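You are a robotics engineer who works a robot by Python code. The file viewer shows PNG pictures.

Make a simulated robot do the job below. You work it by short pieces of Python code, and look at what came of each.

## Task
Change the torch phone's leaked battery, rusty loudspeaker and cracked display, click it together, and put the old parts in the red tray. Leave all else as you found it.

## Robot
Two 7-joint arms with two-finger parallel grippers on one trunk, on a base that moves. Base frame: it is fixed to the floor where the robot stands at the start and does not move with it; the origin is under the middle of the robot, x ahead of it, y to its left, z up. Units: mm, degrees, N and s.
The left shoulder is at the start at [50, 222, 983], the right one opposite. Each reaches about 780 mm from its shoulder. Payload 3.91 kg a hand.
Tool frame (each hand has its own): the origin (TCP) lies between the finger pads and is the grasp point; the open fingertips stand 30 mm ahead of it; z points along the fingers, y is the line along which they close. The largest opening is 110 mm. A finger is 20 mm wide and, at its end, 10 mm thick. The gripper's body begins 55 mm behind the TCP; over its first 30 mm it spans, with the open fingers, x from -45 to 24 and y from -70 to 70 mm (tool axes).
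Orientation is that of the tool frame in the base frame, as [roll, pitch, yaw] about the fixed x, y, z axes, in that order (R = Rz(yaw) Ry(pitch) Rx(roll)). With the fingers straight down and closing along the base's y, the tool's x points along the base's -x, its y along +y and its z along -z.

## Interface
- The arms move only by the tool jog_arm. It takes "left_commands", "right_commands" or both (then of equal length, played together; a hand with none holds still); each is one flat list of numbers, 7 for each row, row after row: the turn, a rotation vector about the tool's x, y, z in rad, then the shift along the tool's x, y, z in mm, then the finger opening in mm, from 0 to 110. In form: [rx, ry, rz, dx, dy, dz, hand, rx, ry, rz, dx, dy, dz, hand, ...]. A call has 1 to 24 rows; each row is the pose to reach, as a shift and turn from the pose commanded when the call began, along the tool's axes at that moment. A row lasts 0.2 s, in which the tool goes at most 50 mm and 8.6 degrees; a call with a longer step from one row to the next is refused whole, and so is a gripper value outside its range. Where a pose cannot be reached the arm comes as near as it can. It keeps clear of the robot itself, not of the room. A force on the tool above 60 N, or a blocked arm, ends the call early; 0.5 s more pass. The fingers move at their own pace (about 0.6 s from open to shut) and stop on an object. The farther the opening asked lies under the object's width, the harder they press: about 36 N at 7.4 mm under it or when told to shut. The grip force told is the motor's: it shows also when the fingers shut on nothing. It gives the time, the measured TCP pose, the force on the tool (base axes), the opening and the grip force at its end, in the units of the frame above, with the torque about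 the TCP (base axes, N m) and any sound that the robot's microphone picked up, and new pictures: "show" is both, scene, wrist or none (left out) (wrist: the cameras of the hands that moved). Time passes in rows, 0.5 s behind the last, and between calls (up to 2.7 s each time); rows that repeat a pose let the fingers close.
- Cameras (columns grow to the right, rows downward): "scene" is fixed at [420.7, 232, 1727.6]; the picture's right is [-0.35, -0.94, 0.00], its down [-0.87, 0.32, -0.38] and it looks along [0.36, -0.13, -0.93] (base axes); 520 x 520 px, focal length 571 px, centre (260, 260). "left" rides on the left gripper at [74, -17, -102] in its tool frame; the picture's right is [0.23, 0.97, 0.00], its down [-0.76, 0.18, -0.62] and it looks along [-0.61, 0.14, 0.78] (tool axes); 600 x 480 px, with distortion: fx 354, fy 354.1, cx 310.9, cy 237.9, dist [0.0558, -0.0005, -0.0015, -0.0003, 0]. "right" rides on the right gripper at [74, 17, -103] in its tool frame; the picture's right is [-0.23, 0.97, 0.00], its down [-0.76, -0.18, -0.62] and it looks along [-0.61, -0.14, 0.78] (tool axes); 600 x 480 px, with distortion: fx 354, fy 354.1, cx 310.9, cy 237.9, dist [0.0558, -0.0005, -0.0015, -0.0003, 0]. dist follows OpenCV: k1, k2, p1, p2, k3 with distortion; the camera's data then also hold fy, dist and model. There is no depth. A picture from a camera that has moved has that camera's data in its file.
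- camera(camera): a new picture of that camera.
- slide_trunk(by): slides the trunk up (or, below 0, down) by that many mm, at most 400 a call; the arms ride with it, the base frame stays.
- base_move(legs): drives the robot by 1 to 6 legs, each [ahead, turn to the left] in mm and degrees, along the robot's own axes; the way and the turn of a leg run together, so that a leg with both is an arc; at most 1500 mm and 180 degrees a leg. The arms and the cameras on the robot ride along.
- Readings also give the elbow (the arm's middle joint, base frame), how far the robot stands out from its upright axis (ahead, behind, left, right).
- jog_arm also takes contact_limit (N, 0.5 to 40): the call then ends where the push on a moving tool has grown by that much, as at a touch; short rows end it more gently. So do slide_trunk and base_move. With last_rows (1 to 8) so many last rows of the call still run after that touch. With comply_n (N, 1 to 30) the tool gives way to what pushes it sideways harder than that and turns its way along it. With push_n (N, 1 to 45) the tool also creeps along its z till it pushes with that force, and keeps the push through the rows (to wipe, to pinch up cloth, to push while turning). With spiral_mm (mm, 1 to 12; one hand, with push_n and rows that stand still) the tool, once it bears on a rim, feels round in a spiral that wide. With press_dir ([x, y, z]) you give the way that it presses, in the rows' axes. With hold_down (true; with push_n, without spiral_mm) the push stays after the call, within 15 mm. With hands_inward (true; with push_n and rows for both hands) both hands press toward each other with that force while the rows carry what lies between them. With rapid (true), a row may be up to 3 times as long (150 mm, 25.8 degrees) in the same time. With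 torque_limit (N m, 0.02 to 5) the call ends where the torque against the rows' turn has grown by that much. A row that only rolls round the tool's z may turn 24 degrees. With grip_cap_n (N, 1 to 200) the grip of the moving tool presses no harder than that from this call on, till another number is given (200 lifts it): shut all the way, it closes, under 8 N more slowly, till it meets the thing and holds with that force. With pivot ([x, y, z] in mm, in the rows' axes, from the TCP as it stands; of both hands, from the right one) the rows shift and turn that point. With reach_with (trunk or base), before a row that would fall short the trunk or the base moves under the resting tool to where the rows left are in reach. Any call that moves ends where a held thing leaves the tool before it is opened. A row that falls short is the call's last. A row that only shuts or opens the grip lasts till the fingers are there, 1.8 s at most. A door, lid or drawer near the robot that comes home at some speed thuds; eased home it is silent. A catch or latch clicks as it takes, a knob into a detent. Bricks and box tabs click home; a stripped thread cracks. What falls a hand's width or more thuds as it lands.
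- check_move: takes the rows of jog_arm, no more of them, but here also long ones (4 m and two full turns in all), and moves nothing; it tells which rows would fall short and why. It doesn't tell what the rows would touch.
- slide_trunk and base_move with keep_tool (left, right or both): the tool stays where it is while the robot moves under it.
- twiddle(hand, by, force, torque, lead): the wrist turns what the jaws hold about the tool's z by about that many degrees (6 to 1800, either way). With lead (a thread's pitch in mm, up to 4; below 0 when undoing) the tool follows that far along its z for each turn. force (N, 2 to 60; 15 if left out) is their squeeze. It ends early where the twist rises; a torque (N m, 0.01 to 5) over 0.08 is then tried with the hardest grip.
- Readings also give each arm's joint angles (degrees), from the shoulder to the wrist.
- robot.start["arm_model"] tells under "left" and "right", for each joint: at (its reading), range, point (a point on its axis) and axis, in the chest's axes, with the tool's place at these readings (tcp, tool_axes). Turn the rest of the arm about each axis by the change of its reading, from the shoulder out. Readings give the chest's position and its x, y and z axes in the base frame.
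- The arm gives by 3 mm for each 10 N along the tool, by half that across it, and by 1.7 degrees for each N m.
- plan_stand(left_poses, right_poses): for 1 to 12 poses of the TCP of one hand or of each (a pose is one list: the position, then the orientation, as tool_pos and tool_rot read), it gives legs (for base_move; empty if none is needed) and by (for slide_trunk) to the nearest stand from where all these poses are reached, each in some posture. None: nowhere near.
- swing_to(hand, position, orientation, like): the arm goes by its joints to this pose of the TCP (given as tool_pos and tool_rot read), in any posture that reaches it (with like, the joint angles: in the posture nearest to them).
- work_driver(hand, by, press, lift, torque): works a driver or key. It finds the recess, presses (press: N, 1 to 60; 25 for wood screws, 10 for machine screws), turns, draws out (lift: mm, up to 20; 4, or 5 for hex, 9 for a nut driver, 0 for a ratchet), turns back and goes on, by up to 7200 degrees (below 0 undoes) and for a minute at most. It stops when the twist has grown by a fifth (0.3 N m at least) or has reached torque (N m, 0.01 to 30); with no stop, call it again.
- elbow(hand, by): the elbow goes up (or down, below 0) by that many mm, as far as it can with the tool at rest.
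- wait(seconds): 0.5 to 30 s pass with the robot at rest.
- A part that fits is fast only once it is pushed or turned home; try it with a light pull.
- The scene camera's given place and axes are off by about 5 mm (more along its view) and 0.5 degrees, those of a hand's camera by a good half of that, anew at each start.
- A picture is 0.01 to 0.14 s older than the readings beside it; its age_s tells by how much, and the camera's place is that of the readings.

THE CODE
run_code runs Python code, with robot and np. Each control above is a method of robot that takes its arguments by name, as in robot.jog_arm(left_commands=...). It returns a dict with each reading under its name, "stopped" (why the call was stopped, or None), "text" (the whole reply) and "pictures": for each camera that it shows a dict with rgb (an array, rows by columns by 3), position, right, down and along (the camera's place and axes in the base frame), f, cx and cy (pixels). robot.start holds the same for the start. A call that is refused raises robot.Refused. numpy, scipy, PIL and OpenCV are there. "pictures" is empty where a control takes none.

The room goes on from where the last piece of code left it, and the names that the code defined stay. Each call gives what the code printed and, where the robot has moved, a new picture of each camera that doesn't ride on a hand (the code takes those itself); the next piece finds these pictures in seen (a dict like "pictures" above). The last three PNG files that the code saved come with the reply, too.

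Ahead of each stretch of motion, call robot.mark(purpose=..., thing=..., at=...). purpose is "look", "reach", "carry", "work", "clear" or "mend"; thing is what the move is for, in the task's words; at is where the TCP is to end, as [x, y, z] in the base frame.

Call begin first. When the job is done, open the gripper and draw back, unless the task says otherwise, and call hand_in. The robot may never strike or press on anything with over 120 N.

Request:
begin()

```text
The code runs in /workdir/runs/start0.
time: 0.0
left_tool_pos: [371.5, 320.9, 1026.7]
left_tool_rot: [180.0, -0.1, -179.9]
left_contact_force: [0.1, 0.1, 0.5]
left_wrist_torque: [0.03, 0.02, 0.02]
left_gripper_width: 110.2
left_grip_force: 0.0
left_joint angles: [-13.5, 130.2, 33.2, 99.4, 131.1, -96.1, 28.5]
left_elbow: [112.3, 442.9, 1174.9]
right_tool_pos: [477.5, -26.6, 1057.2]
right_tool_rot: [179.9, 0.1, 180.0]
right_contact_force: [-1.2, 0.0, -0.3]
right_wrist_torque: [0.02, 0.02, 0.01]
right_gripper_width: 110.0
right_grip_force: 0.1
right_joint angles: [116.7, 5.2, -79.4, 54.6, -74.2, 115.2, -124.4]
right_elbow: [319.6, -228.5, 1122.4]
trunk travel left (down, up): [-225.0, 257.0]
robot x, y, heading: [-1.8, 2.5, -0.1]
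stands out: [524.0, 293.0, 517.0, 298.0]
chest position: [0.1, 0.8, 982.6]
chest axes: [[1.0, 0.0, 0.0], [0.0, 1.0, 0.0], [0.0, 0.0, 1.0]]
at 0 s; pictures: scene
```

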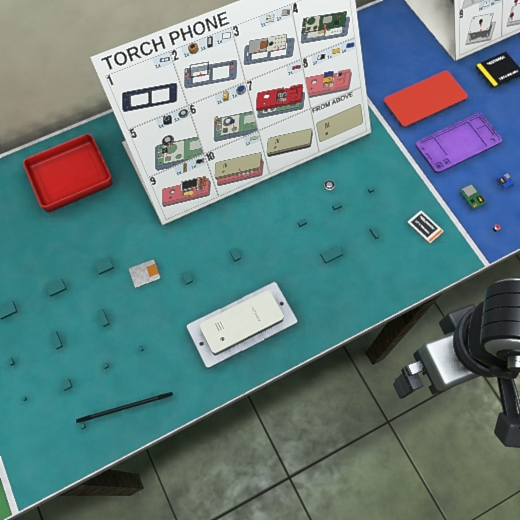

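```python
import numpy as np, cv2
from PIL import Image
print(robot.start.keys())
for k,v in robot.start.items():
    if k not in ('pictures',): print(k, v)
for c in ['scene','left','right']:
    r=robot.camera(camera=c)
    p=r['pictures'][c]
    print(c,{k:v for k,v in p.items() if k!='rgb'})
    im=Image.fromarray(p['rgb'])
    if c=='scene': im=im.resize((1560,1560),Image.LANCZOS)
    im.save(f'{c}0.png')
```

```text
dict_keys(['stopped', 'text', 'time', 'left_tool_pos', 'left_tool_rot', 'left_contact_force', 'left_wrist_torque', 'left_gripper_width', 'left_grip_force', 'left_joint angles', 'left_elbow', 'right_tool_pos', 'right_tool_rot', 'right_contact_force', 'right_wrist_torque', 'right_gripper_width', 'right_grip_force', 'right_joint angles', 'right_elbow', 'trunk travel left (down, up)', 'robot x, y, heading', 'stands out', 'chest position', 'chest axes', 'pictures', 'arm_model'])
stopped None
text time: 0.0
left_tool_pos: [371.5, 320.9, 1026.7]
left_tool_rot: [180.0, -0.1, -179.9]
left_contact_force: [0.1, 0.1, 0.5]
left_wrist_torque: [0.03, 0.02, 0.02]
left_gripper_width: 110.2
left_grip_force: 0.0
left_joint angles: [-13.5, 130.2, 33.2, 99.4, 131.1, -96.1, 28.5]
left_elbow: [112.3, 442.9, 1174.9]
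right_tool_pos: [477.5, -26.6, 1057.2]
right_tool_rot: [179.9, 0.1, 180.0]
right_contact_force: [-1.2, 0.0, -0.3]
right_wrist_torque: [0.02, 0.02, 0.01]
right_gripper_width: 110.0
right_grip_force: 0.1
right_joint angles: [116.7, 5.2, -79.4, 54.6, -74.2, 115.2, -124.4]
right_elbow: [319.6, -228.5, 1122.4]
trunk travel left (down, up): [-225.0, 257.0]
robot x, y, heading: [-1.8, 2.5, -0.1]
stands out: [524.0, 293.0, 517.0, 298.0]
chest position: [0.1, 0.8, 982.6]
chest axes: [[1.0, 0.0, 0.0], [0.0, 1.0, 0.0], [0.0, 0.0, 1.0]]
time 0.0
left_tool_pos [371.5, 320.9, 1026.7]
left_tool_rot [180.0, -0.1, -179.9]
left_contact_force [0.1, 0.1, 0.5]
left_wrist_torque [0.03, 0.02, 0.02]
left_gripper_width 110.2
left_grip_force 0.0
left_joint angles [-13.5, 130.2, 33.2, 99.4, 131.1, -96.1, 28.5]
left_elbow [112.3, 442.9, 1174.9]
right_tool_pos [477.5, -26.6, 1057.2]
right_tool_rot [179.9, 0.1, 180.0]
right_contact_force [-1.2, 0.0, -0.3]
right_wrist_torque [0.02, 0.02, 0.01]
right_gripper_width 110.0
right_grip_force 0.1
right_joint angles [116.7, 5.2, -79.4, 54.6, -74.2, 115.2, -124.4]
right_elbow [319.6, -228.5, 1122.4]
trunk travel left (down, up) [-225.0, 257.0]
robot x, y, heading [-1.8, 2.5, -0.1]
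stands out [524.0, 293.0, 517.0, 298.0]
chest position [0.1, 0.8, 982.6]
chest axes [[1.0, 0.0, 0.0], [0.0, 1.0, 0.0], [0.0, 0.0, 1.0]]
arm_model {'left': {'at': [-13.47, 130.18, 33.17, 99.4, 131.07, -96.07, 28.46], 'range': [[-66.0, 170.0], [-23.0, 147.0], [-147.0, 147.0], [2.0, 144.0], [-164.0, 164.0], [-115.0, 115.0], [-172.0, 172.0]], 'point': [[50.0, 157.8, 0.0], [50.0, 222.2, 0.0], [63.4, 290.5, 56.0], [113.0, 442.5, 191.0], [199.5, 412.9, 213.8], [370.8, 320.2, 234.6], [370.8, 320.3, 179.6]], 'axis': [[0.0, -1.0, 0.0], [0.9725, 0.0, -0.233], [-0.1503, -0.764, -0.6275], [0.383, 0.5401, -0.7494], [-0.8746, 0.473, -0.1061], [-0.4757, -0.8796, -0.0004], [-0.0005, -0.0002, 1.0]], 'slides': [False, False, False, False, False, False, False], 'tcp': [370.9, 320.3, 44.6], 'tool_axes': [[-1.0, -0.0011, -0.0005], [-0.0011, 1.0, 0.0002], [0.0005, 0.0002, -1.0]]}, 'right': {'at': [116.7, 5.15, -79.37, 54.65, -74.24, 115.16, -124.43], 'range': [[-66.0, 170.0], [-23.0, 147.0], [-147.0, 147.0], [2.0, 144.0], [-164.0, 164.0], [-115.0, 115.0], [-172.0, 172.0]], 'point': [[50.0, -157.8, 0.0], [50.0, -222.2, 0.0], [129.4, -230.3, 40.0], [314.7, -229.4, 137.3], [376.4, -173.4, 181.4], [476.6, -27.2, 264.8], [476.7, -27.2, 209.8]], 'axis': [[0.0, -1.0, 0.0], [0.4493, 0.0, -0.8934], [0.8898, -0.0898, 0.4475], [-0.4564, -0.1838, 0.8706], [0.5115, 0.7464, 0.4257], [-0.8246, 0.5657, -0.0009], [0.0011, 0.0, -1.0]], 'slides': [False, False, False, False, False, False, False], 'tcp': [476.8, -27.2, 74.8], 'tool_axes': [[-1.0, 0.0004, -0.0011], [0.0004, 1.0, 0.0], [0.0011, 0.0, -1.0]]}}
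scene {'position': array([ 420.7,  232. , 1727.6]), 'right': array([-0.3466, -0.938 ,  0.    ]), 'down': array([-0.8682,  0.3208, -0.3786]), 'along': array([ 0.3552, -0.1312, -0.9256]), 'f': 570.8, 'cx': 260.0, 'cy': 260.0, 'age_s': 0.097}
left {'position': array([ 296.8,  302.8, 1130.8]), 'right': array([-0.2287,  0.9735,  0.0012]), 'down': array([0.7612, 0.1781, 0.6236]), 'along': array([ 0.6069,  0.1435, -0.7817]), 'f': 354.0, 'cx': 310.9, 'cy': 237.9, 'fy': 354.1, 'dist': array([ 0.0558, -0.0005, -0.0015, -0.0003,  0.    ]), 'model': 'radial', 'age_s': 0.039}
right {'position': array([ 404.1,   -9.4, 1159.7]), 'right': array([2.289e-01, 9.735e-01, 1.000e-04]), 'down': array([ 0.7598, -0.1787,  0.6252]), 'along': array([ 0.6086, -0.143 , -0.7804]), 'f': 354.0, 'cx': 310.9, 'cy': 237.9, 'fy': 354.1, 'dist': array([ 0.0558, -0.0005, -0.0015, -0.0003,  0.    ]), 'model': 'radial', 'age_s': 0.045}
at 0 s; pictures: scene0.png, left0.png, right0.png
```

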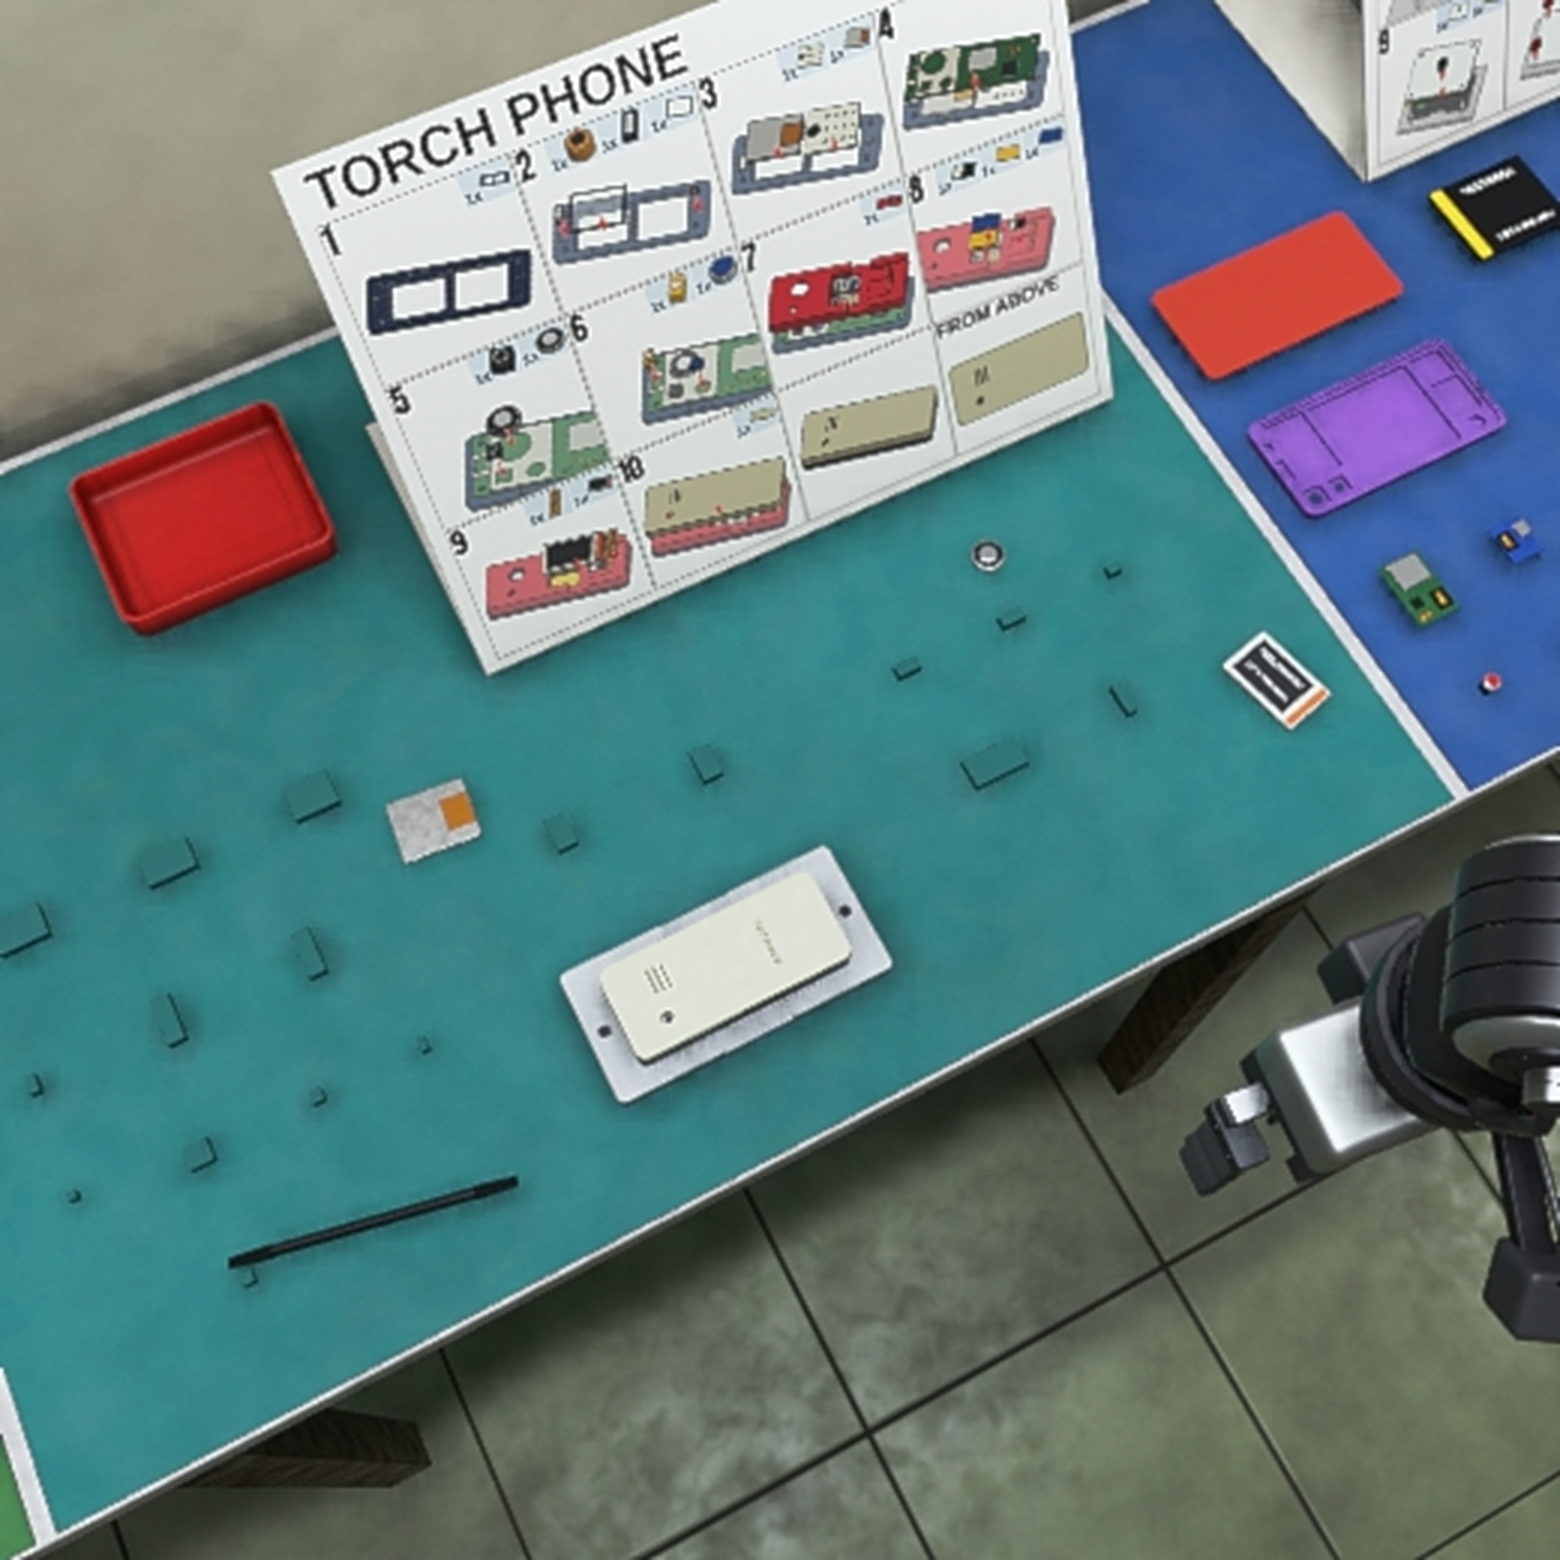

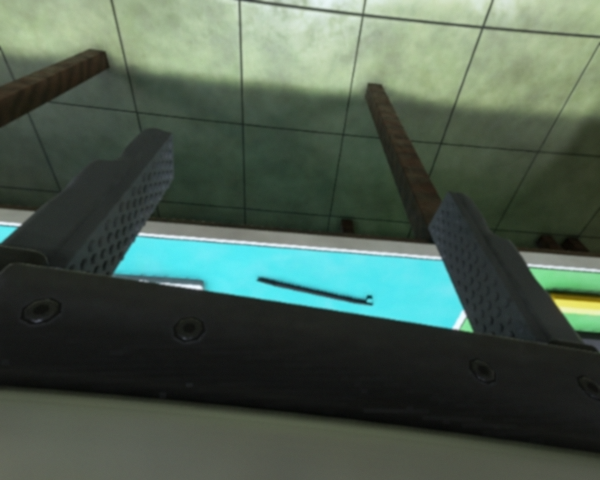

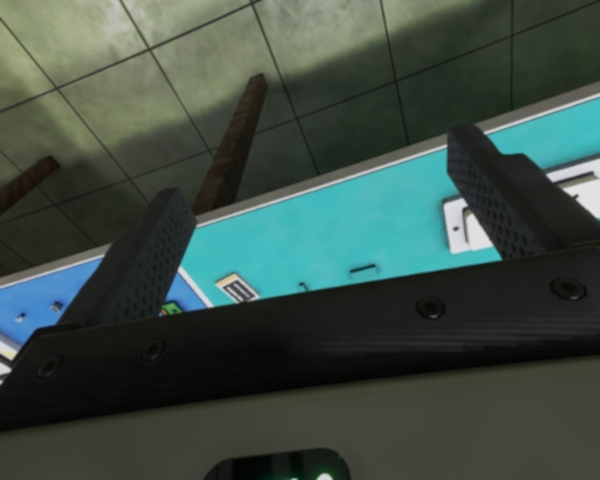

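```python
S0=robot.camera(camera='scene')['pictures']['scene']
ims=[robot.camera(camera='scene')['pictures']['scene']['rgb'].astype(float) for i in range(6)]
print([np.abs(i-ims[0]).mean() for i in ims])
avg=np.mean(ims,0).astype(np.uint8)
def crop(a,x0,y0,x1,y1,s,name):
    Image.fromarray(a[y0:y1,x0:x1]).resize((int((x1-x0)*s),int((y1-y0)*s)),Image.BICUBIC).save(name)
crop(avg,85,0,235,130,9,'a.png')
crop(avg,225,0,380,155,9,'b.png')
crop(avg,125,100,300,230,8,'c.png')
```

```text
[np.float64(0.0), np.float64(0.7985959072978304), np.float64(0.799758382642998), np.float64(0.8005411735700197), np.float64(0.801111932938856), np.float64(0.8003735207100592)]
at 0 s; pictures: a.png, b.png, c.png
```

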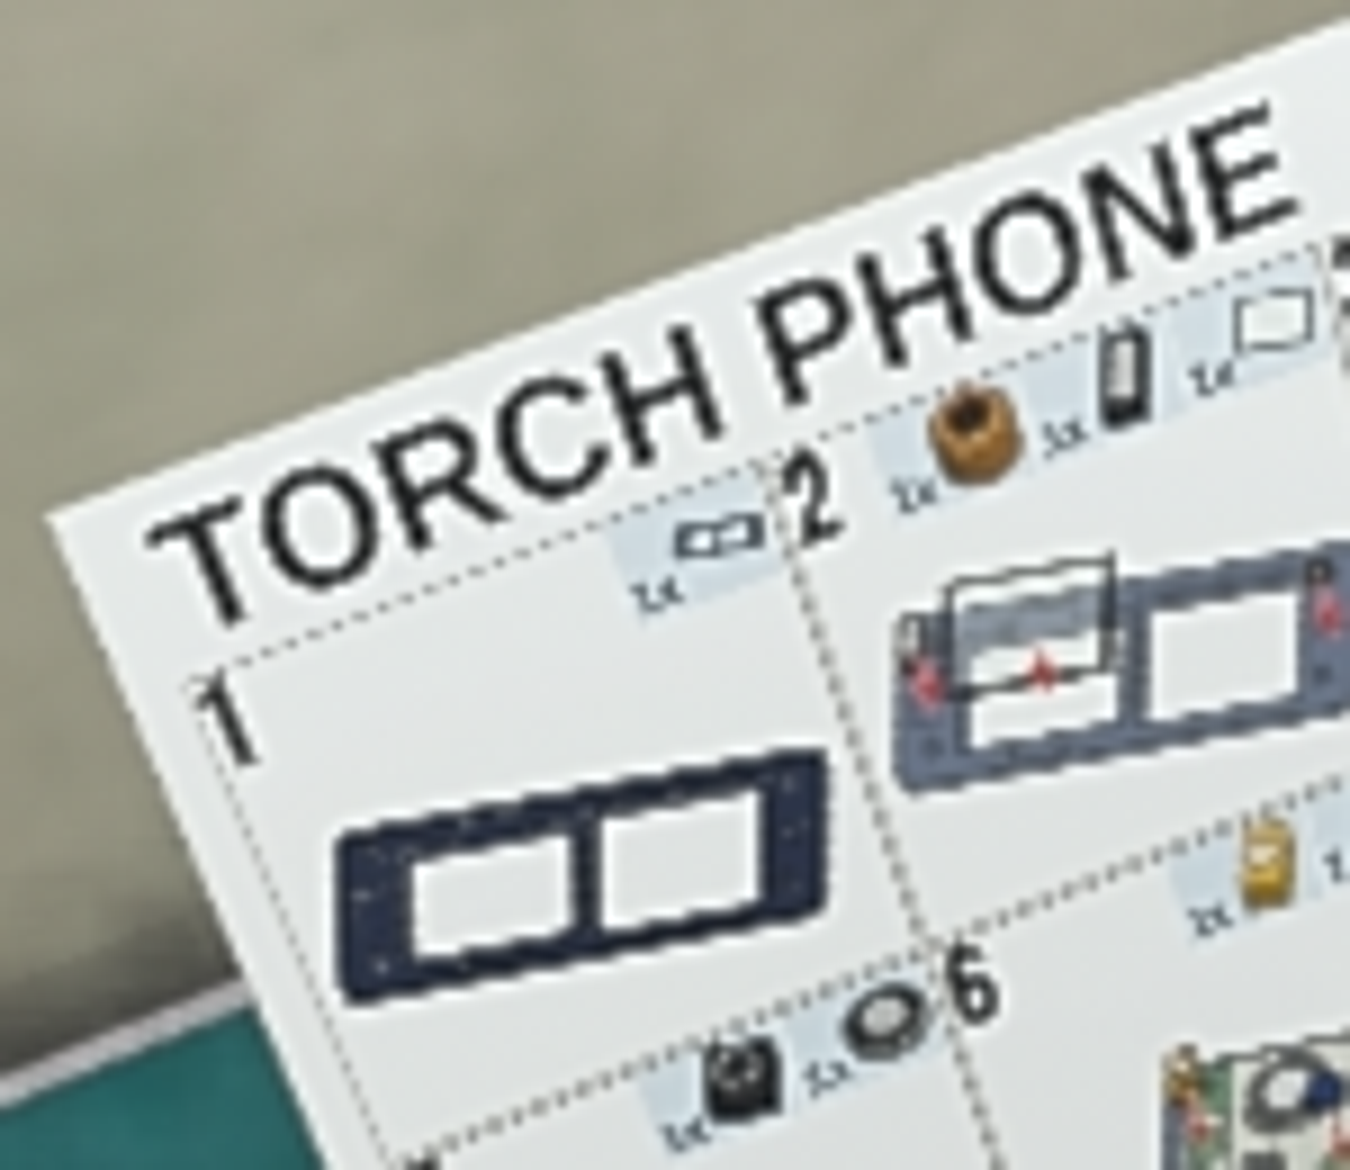

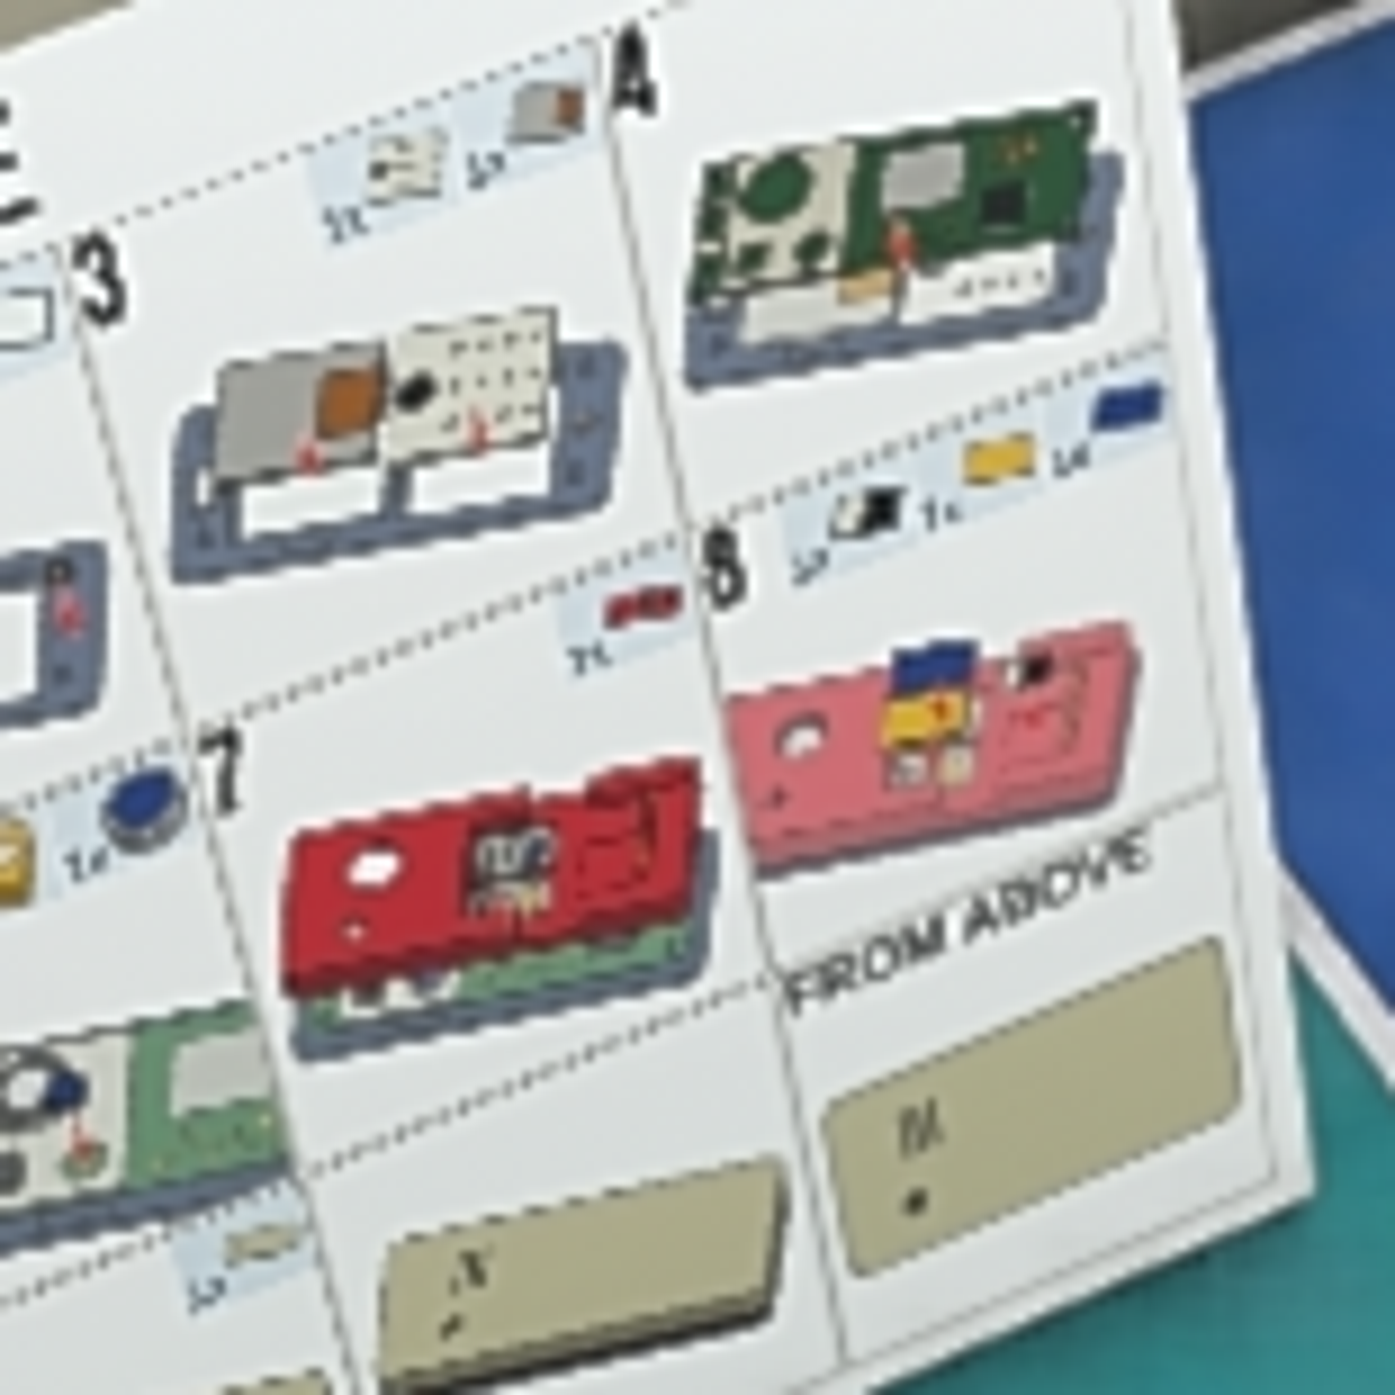

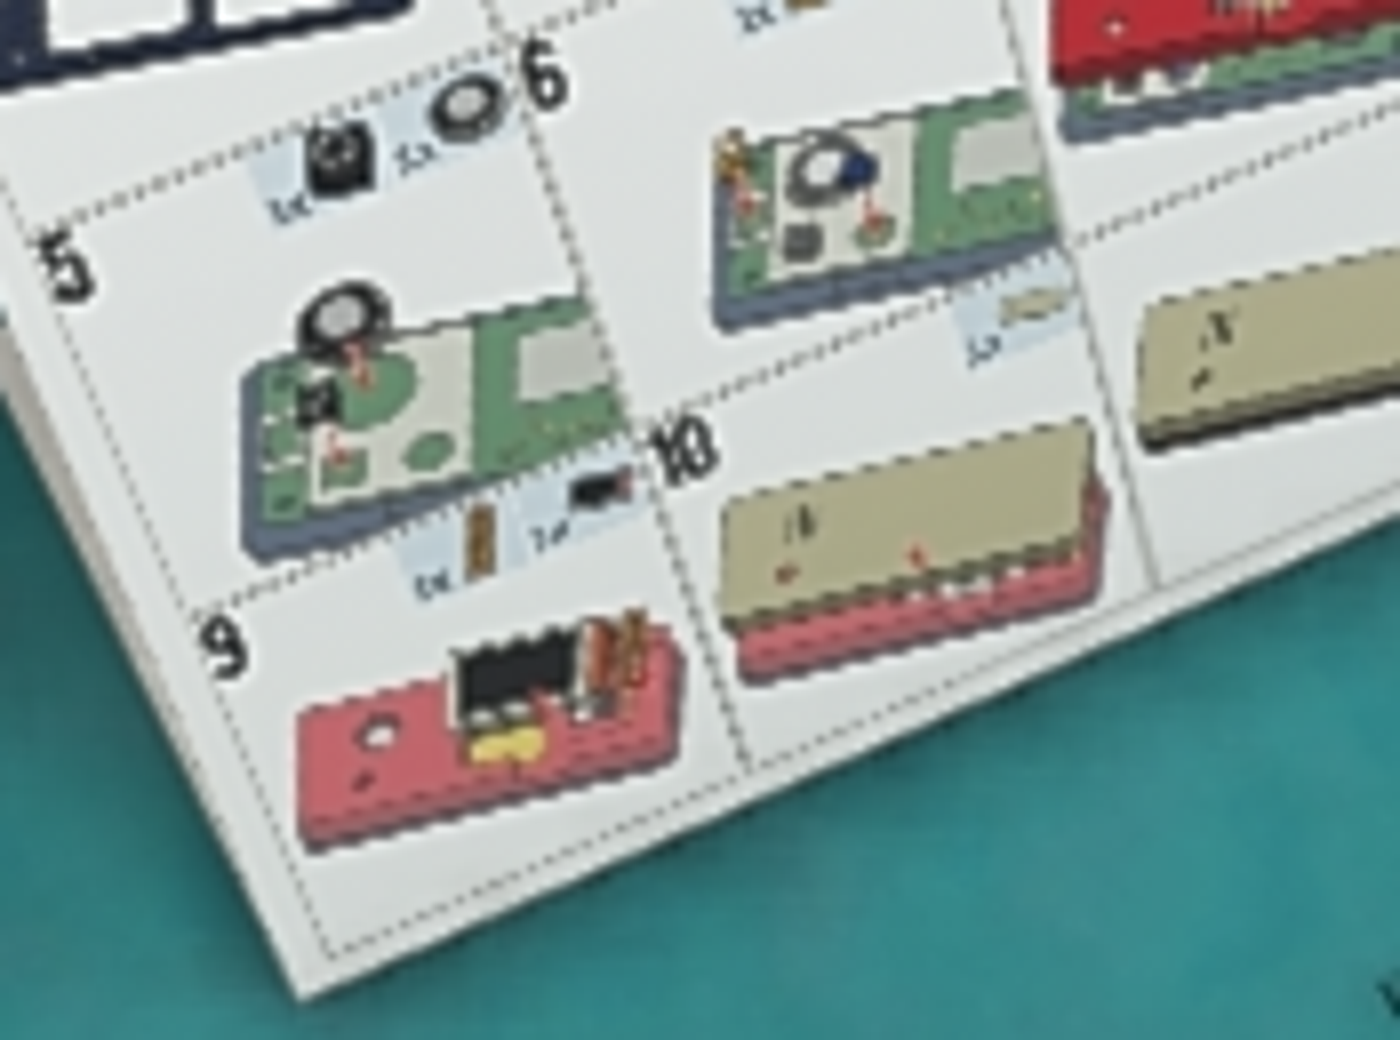

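```python
from scipy.spatial.transform import Rotation as Rot
def ray(p,u,v):
    if 'dist' in p:
        K=np.array([[p['f'],0,p['cx']],[0,p['fy'],p['cy']],[0,0,1.]])
        x,y=cv2.undistortPoints(np.array([[[u,v]]],float),K,np.array(p['dist'],float))[0,0]
    else:
        x=(u-p['cx'])/p['f']; y=(v-p['cy'])/p['f']
    d=np.array(p['along'])+x*np.array(p['right'])+y*np.array(p['down'])
    return np.array(p['position'],float),d/np.linalg.norm(d)
def onz(p,u,v,z):
    o,d=ray(p,u,v); return o+d*(z-o[2])/d[2]
def proj(p,X):
    X=np.atleast_2d(np.array(X,float))-p['position']
    c=np.stack([X@p['right'],X@p['down'],X@p['along']],1)
    x=c[:,0]/c[:,2]; y=c[:,1]/c[:,2]
    if 'dist' in p:
        k1,k2,p1,p2,k3=p['dist']; r2=x*x+y*y; f=1+k1*r2+k2*r2**2+k3*r2**3
        x,y=x*f+2*p1*x*y+p2*(r2+2*x*x), y*f+p1*(r2+2*y*y)+2*p2*x*y
    return np.stack([p['cx']+p['f']*x,p['cy']+p.get('fy',p['f'])*y],1)
def tri(obs):
    A=np.zeros((3,3));b=np.zeros(3);rs=[]
    for p,u,v in obs:
        o,d=ray(p,u,v);M=np.eye(3)-np.outer(d,d);A+=M;b+=M@o;rs.append((o,M))
    X=np.linalg.solve(A,b)
    return X,[round(float(np.linalg.norm(M@(X-o))),2) for o,M in rs]
L0=robot.camera(camera='left')['pictures']['left'];R0=robot.camera(camera='right')['pictures']['right']
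np.set_printoptions(precision=2,suppress=True,linewidth=160)
print(tri([(S0,517/3-.33,1183/3-.33),(L0,258,279)]))
print(tri([(S0,231/3-.33,1263/3-.33),(L0,372,302)]))
print(tri([(S0,1277/3-.33,680/3-.33),(R0,237,289)]))
print(tri([(S0,845/3-.33,911/3-.33),(R0,456,229)]))
crop(avg,175,270,310,380,10,'a.png')
crop(avg,280,160,460,280,8,'b.png')
crop(avg,0,230,200,440,7,'c.png')
```

```text
(array([600.98, 310.39, 834.77]), [0.31, 0.31])
(array([614.09, 457.91, 829.72]), [0.59, 0.59])
(array([ 725.06, -187.35,  829.17]), [0.19, 0.19])
(array([681.06,  97.23, 834.42]), [2.51, 2.51])
at 0 s; pictures: a.png, b.png, c.png
```

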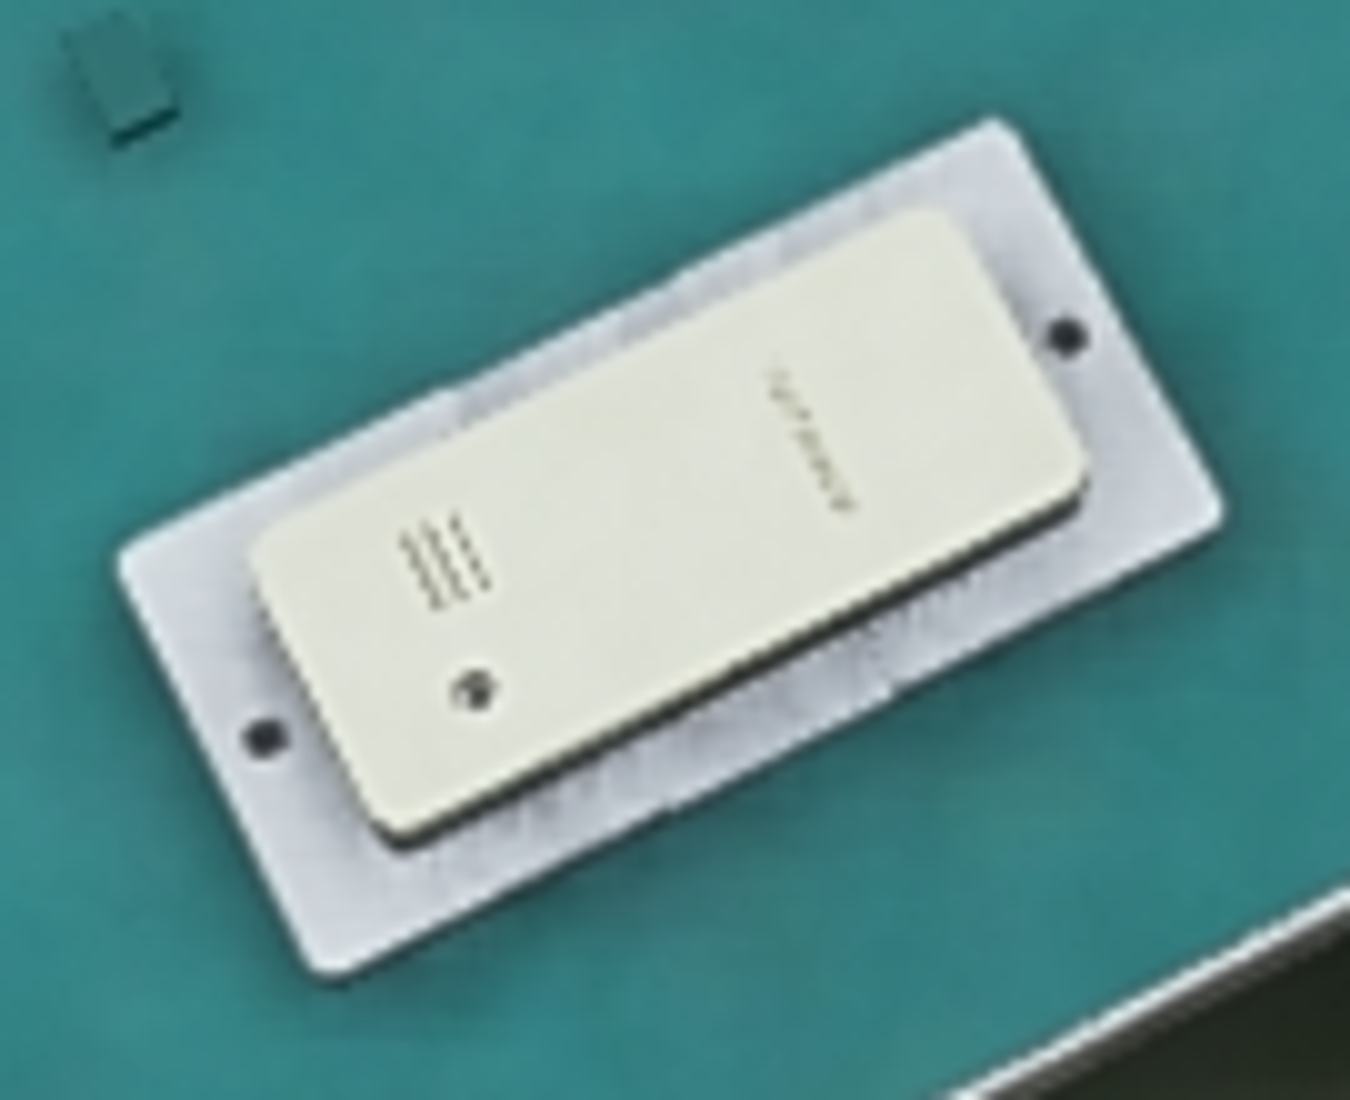

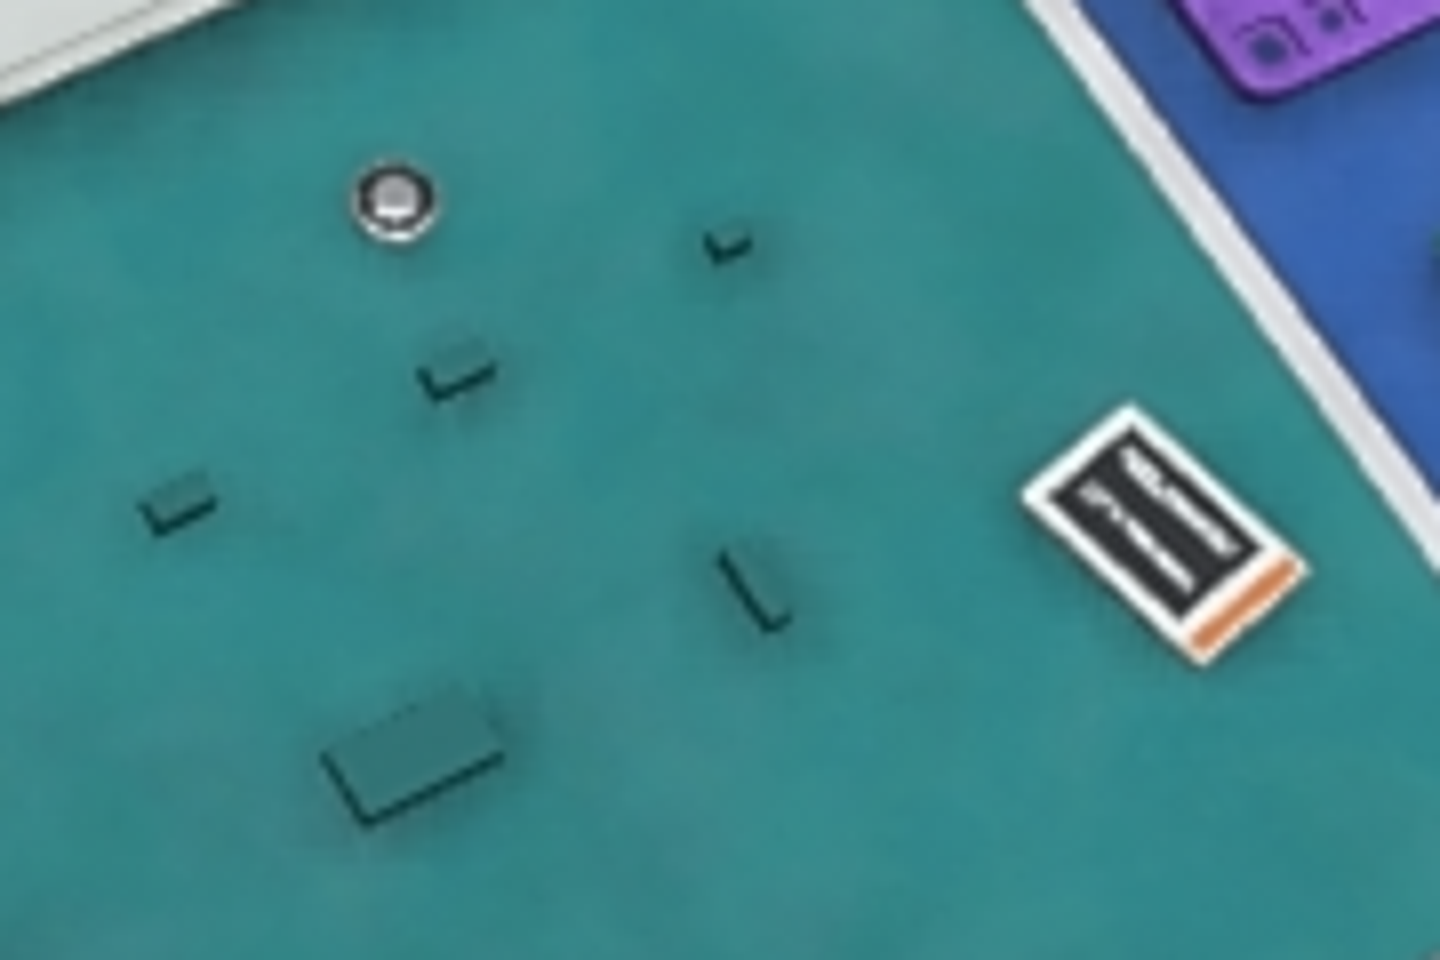

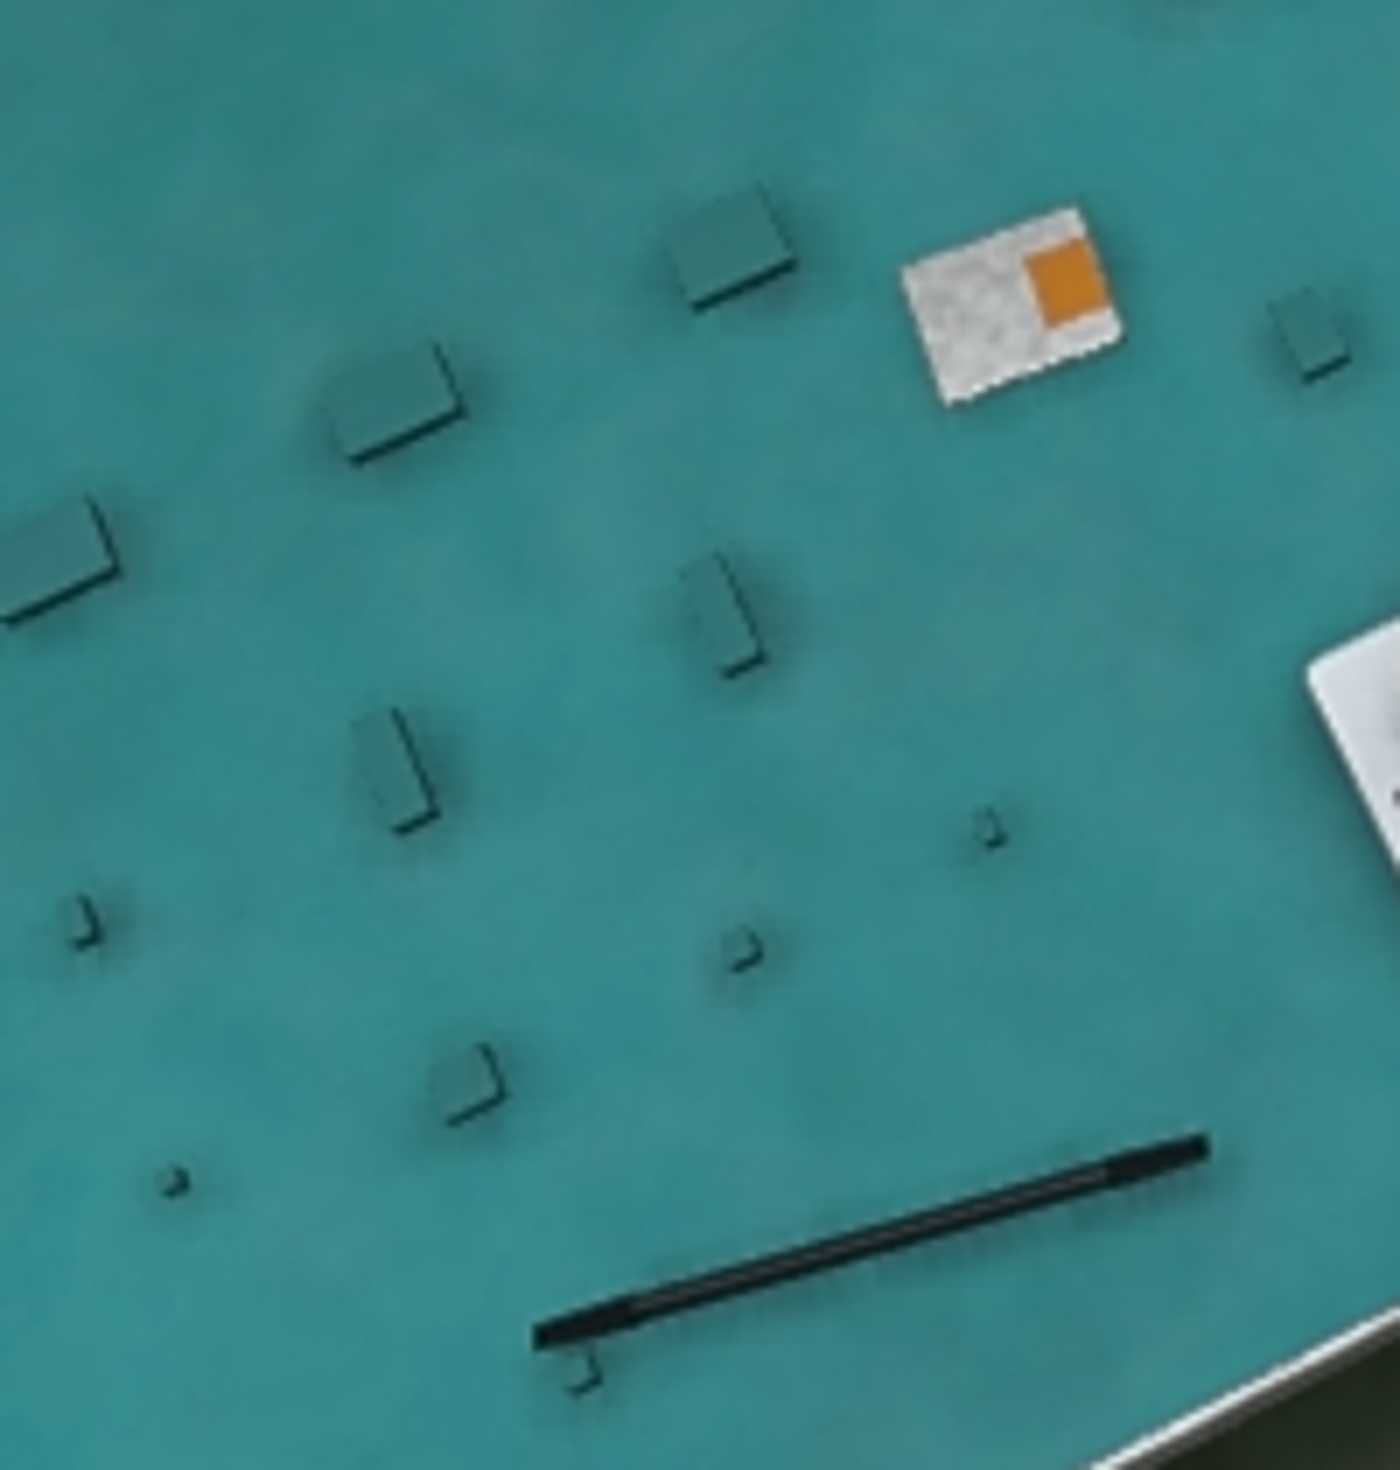

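```python
def ortho(p,x0,x1,y0,y1,z,s,name=None,grid=None,rgb=None,gain=1.0):
    # image: up = +x, left = +y
    W=int((y1-y0)*s);H=int((x1-x0)*s)
    yy=y1-(np.arange(W)+.5)/s; xx=x1-(np.arange(H)+.5)/s
    Y,X=np.meshgrid(yy,xx)
    uv=proj(p,np.stack([X.ravel(),Y.ravel(),np.full(X.size,z)],1)).reshape(H,W,2).astype(np.float32)
    im=cv2.remap(p['rgb'] if rgb is None else rgb,uv[...,0],uv[...,1],cv2.INTER_CUBIC)
    if gain!=1: im=(255*(im/255.)**(1/gain)).astype(np.uint8)
    im=np.ascontiguousarray(im)
    if grid:
        ov=im.copy()
        for x in np.arange(np.ceil(x0/grid)*grid,x1,grid):
            r=int((x1-x)*s);cv2.line(ov,(0,r),(W,r),(255,255,0),1);cv2.putText(im,f'{x:.0f}',(2,r-2),0,.45,(255,60,255),1);cv2.putText(ov,f'{x:.0f}',(2,r-2),0,.45,(255,60,255),1)
        for y in np.arange(np.ceil(y0/grid)*grid,y1,grid):
            c=int((y1-y)*s);cv2.line(ov,(c,0),(c,H),(255,255,0),1);cv2.putText(im,f'{y:.0f}',(c+2,12),0,.45,(255,60,255),1);cv2.putText(ov,f'{y:.0f}',(c+2,12),0,.45,(255,60,255),1)
        im=cv2.addWeighted(im,.7,ov,.3,0)
    if name: Image.fromarray(im).save(name)
    return im
ortho(S0,480,1150,-320,620,830,1.7,'a.png',50,avg);
```

```text
at 0 s; pictures: a.png
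```

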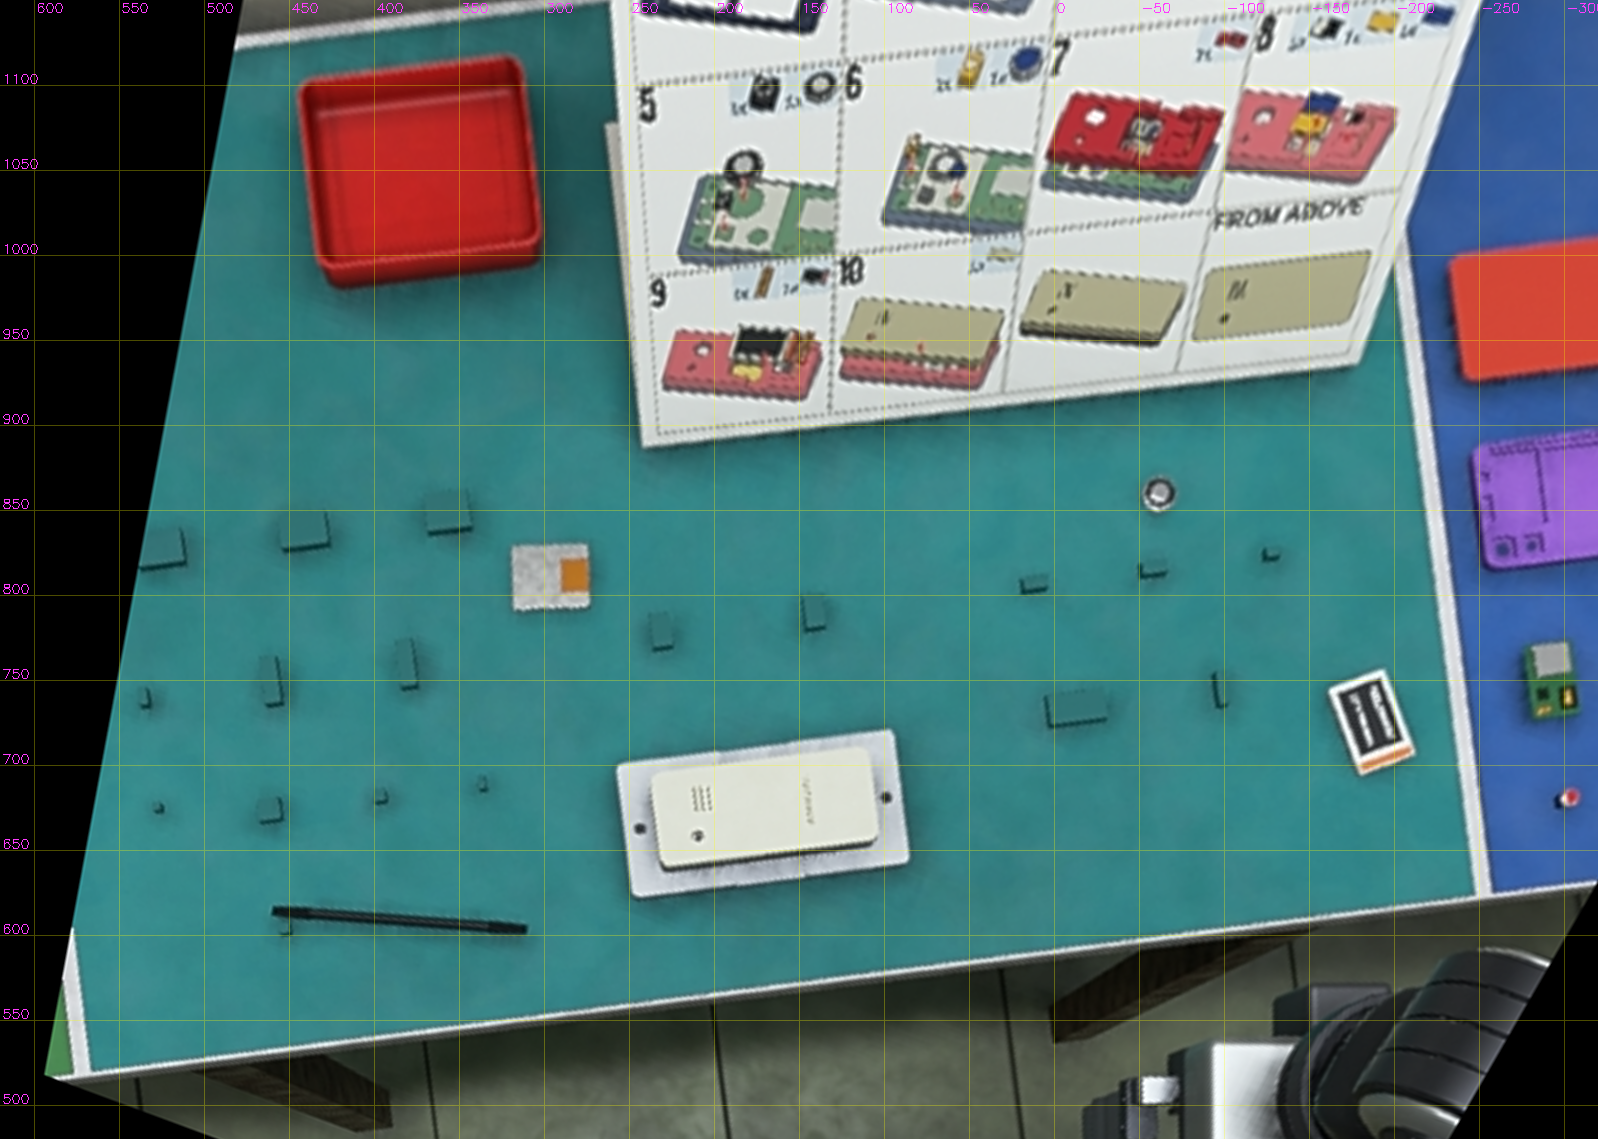

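```python
print('legs',onz(S0,1118/3,1080/3,0),onz(S0,420/3,1450/3,0),onz(L0,374,87,0),onz(L0,97,55,0),onz(R0,258,78,0),onz(R0,50,160,0))
# sheet geometry
for u,v in [(490,674),(1113,398)]: print(onz(S0,u/3-.33,v/3-.33,826))
def Rdown(yaw,pitch=0):
    # yaw: heading of the direction opposite the camera side (0 = start pose); pitch>0 tips fingers toward that heading
    return Rot.from_euler('z',yaw,degrees=True)*Rot.from_euler('y',-pitch,degrees=True)*Rot.from_matrix(np.diag([-1,1,-1.]))
def eul(R): return list(R.as_euler('xyz',degrees=True))
print(robot.plan_stand(left_poses=[[672,171,870]+eul(Rdown(-83)),[810,297,860]+eul(Rdown(-83)),[1030,373,870]+eul(Rdown(7,35))],right_poses=[[672,171,870]+eul(Rdown(97)),[859,-61,860]+eul(Rdown(50)),[725,-187,860]+eul(Rdown(20))])['text'])
print(robot.plan_stand(left_poses=[[1030,373,870]+eul(Rdown(7,0))])['text'])
print(robot.plan_stand(left_poses=[[1030,373,870]+eul(Rdown(7,20))])['text'])
```

```text
legs [ 655.27 -221.08    0.  ] [562.89 540.14   0.  ] [563.93 562.84   0.  ] [ 670.26 -228.54    0.  ] [ 663.31 -236.03    0.  ] [  764.45 -1025.53     0.  ]
[888.86 240.15 826.  ]
[ 937.67 -180.58  826.  ]
legs: [[0.0, 9.5], [456.2, 0.0], [0.0, -9.5]]
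by: 0.0
legs: [[0.0, 21.8], [403.9, 0.0], [0.0, -81.8]]
by: 0.0
legs: [[0.0, 9.5], [456.2, 0.0], [0.0, -9.5]]
by: 0.0
at 0 s; pictures: scene
```

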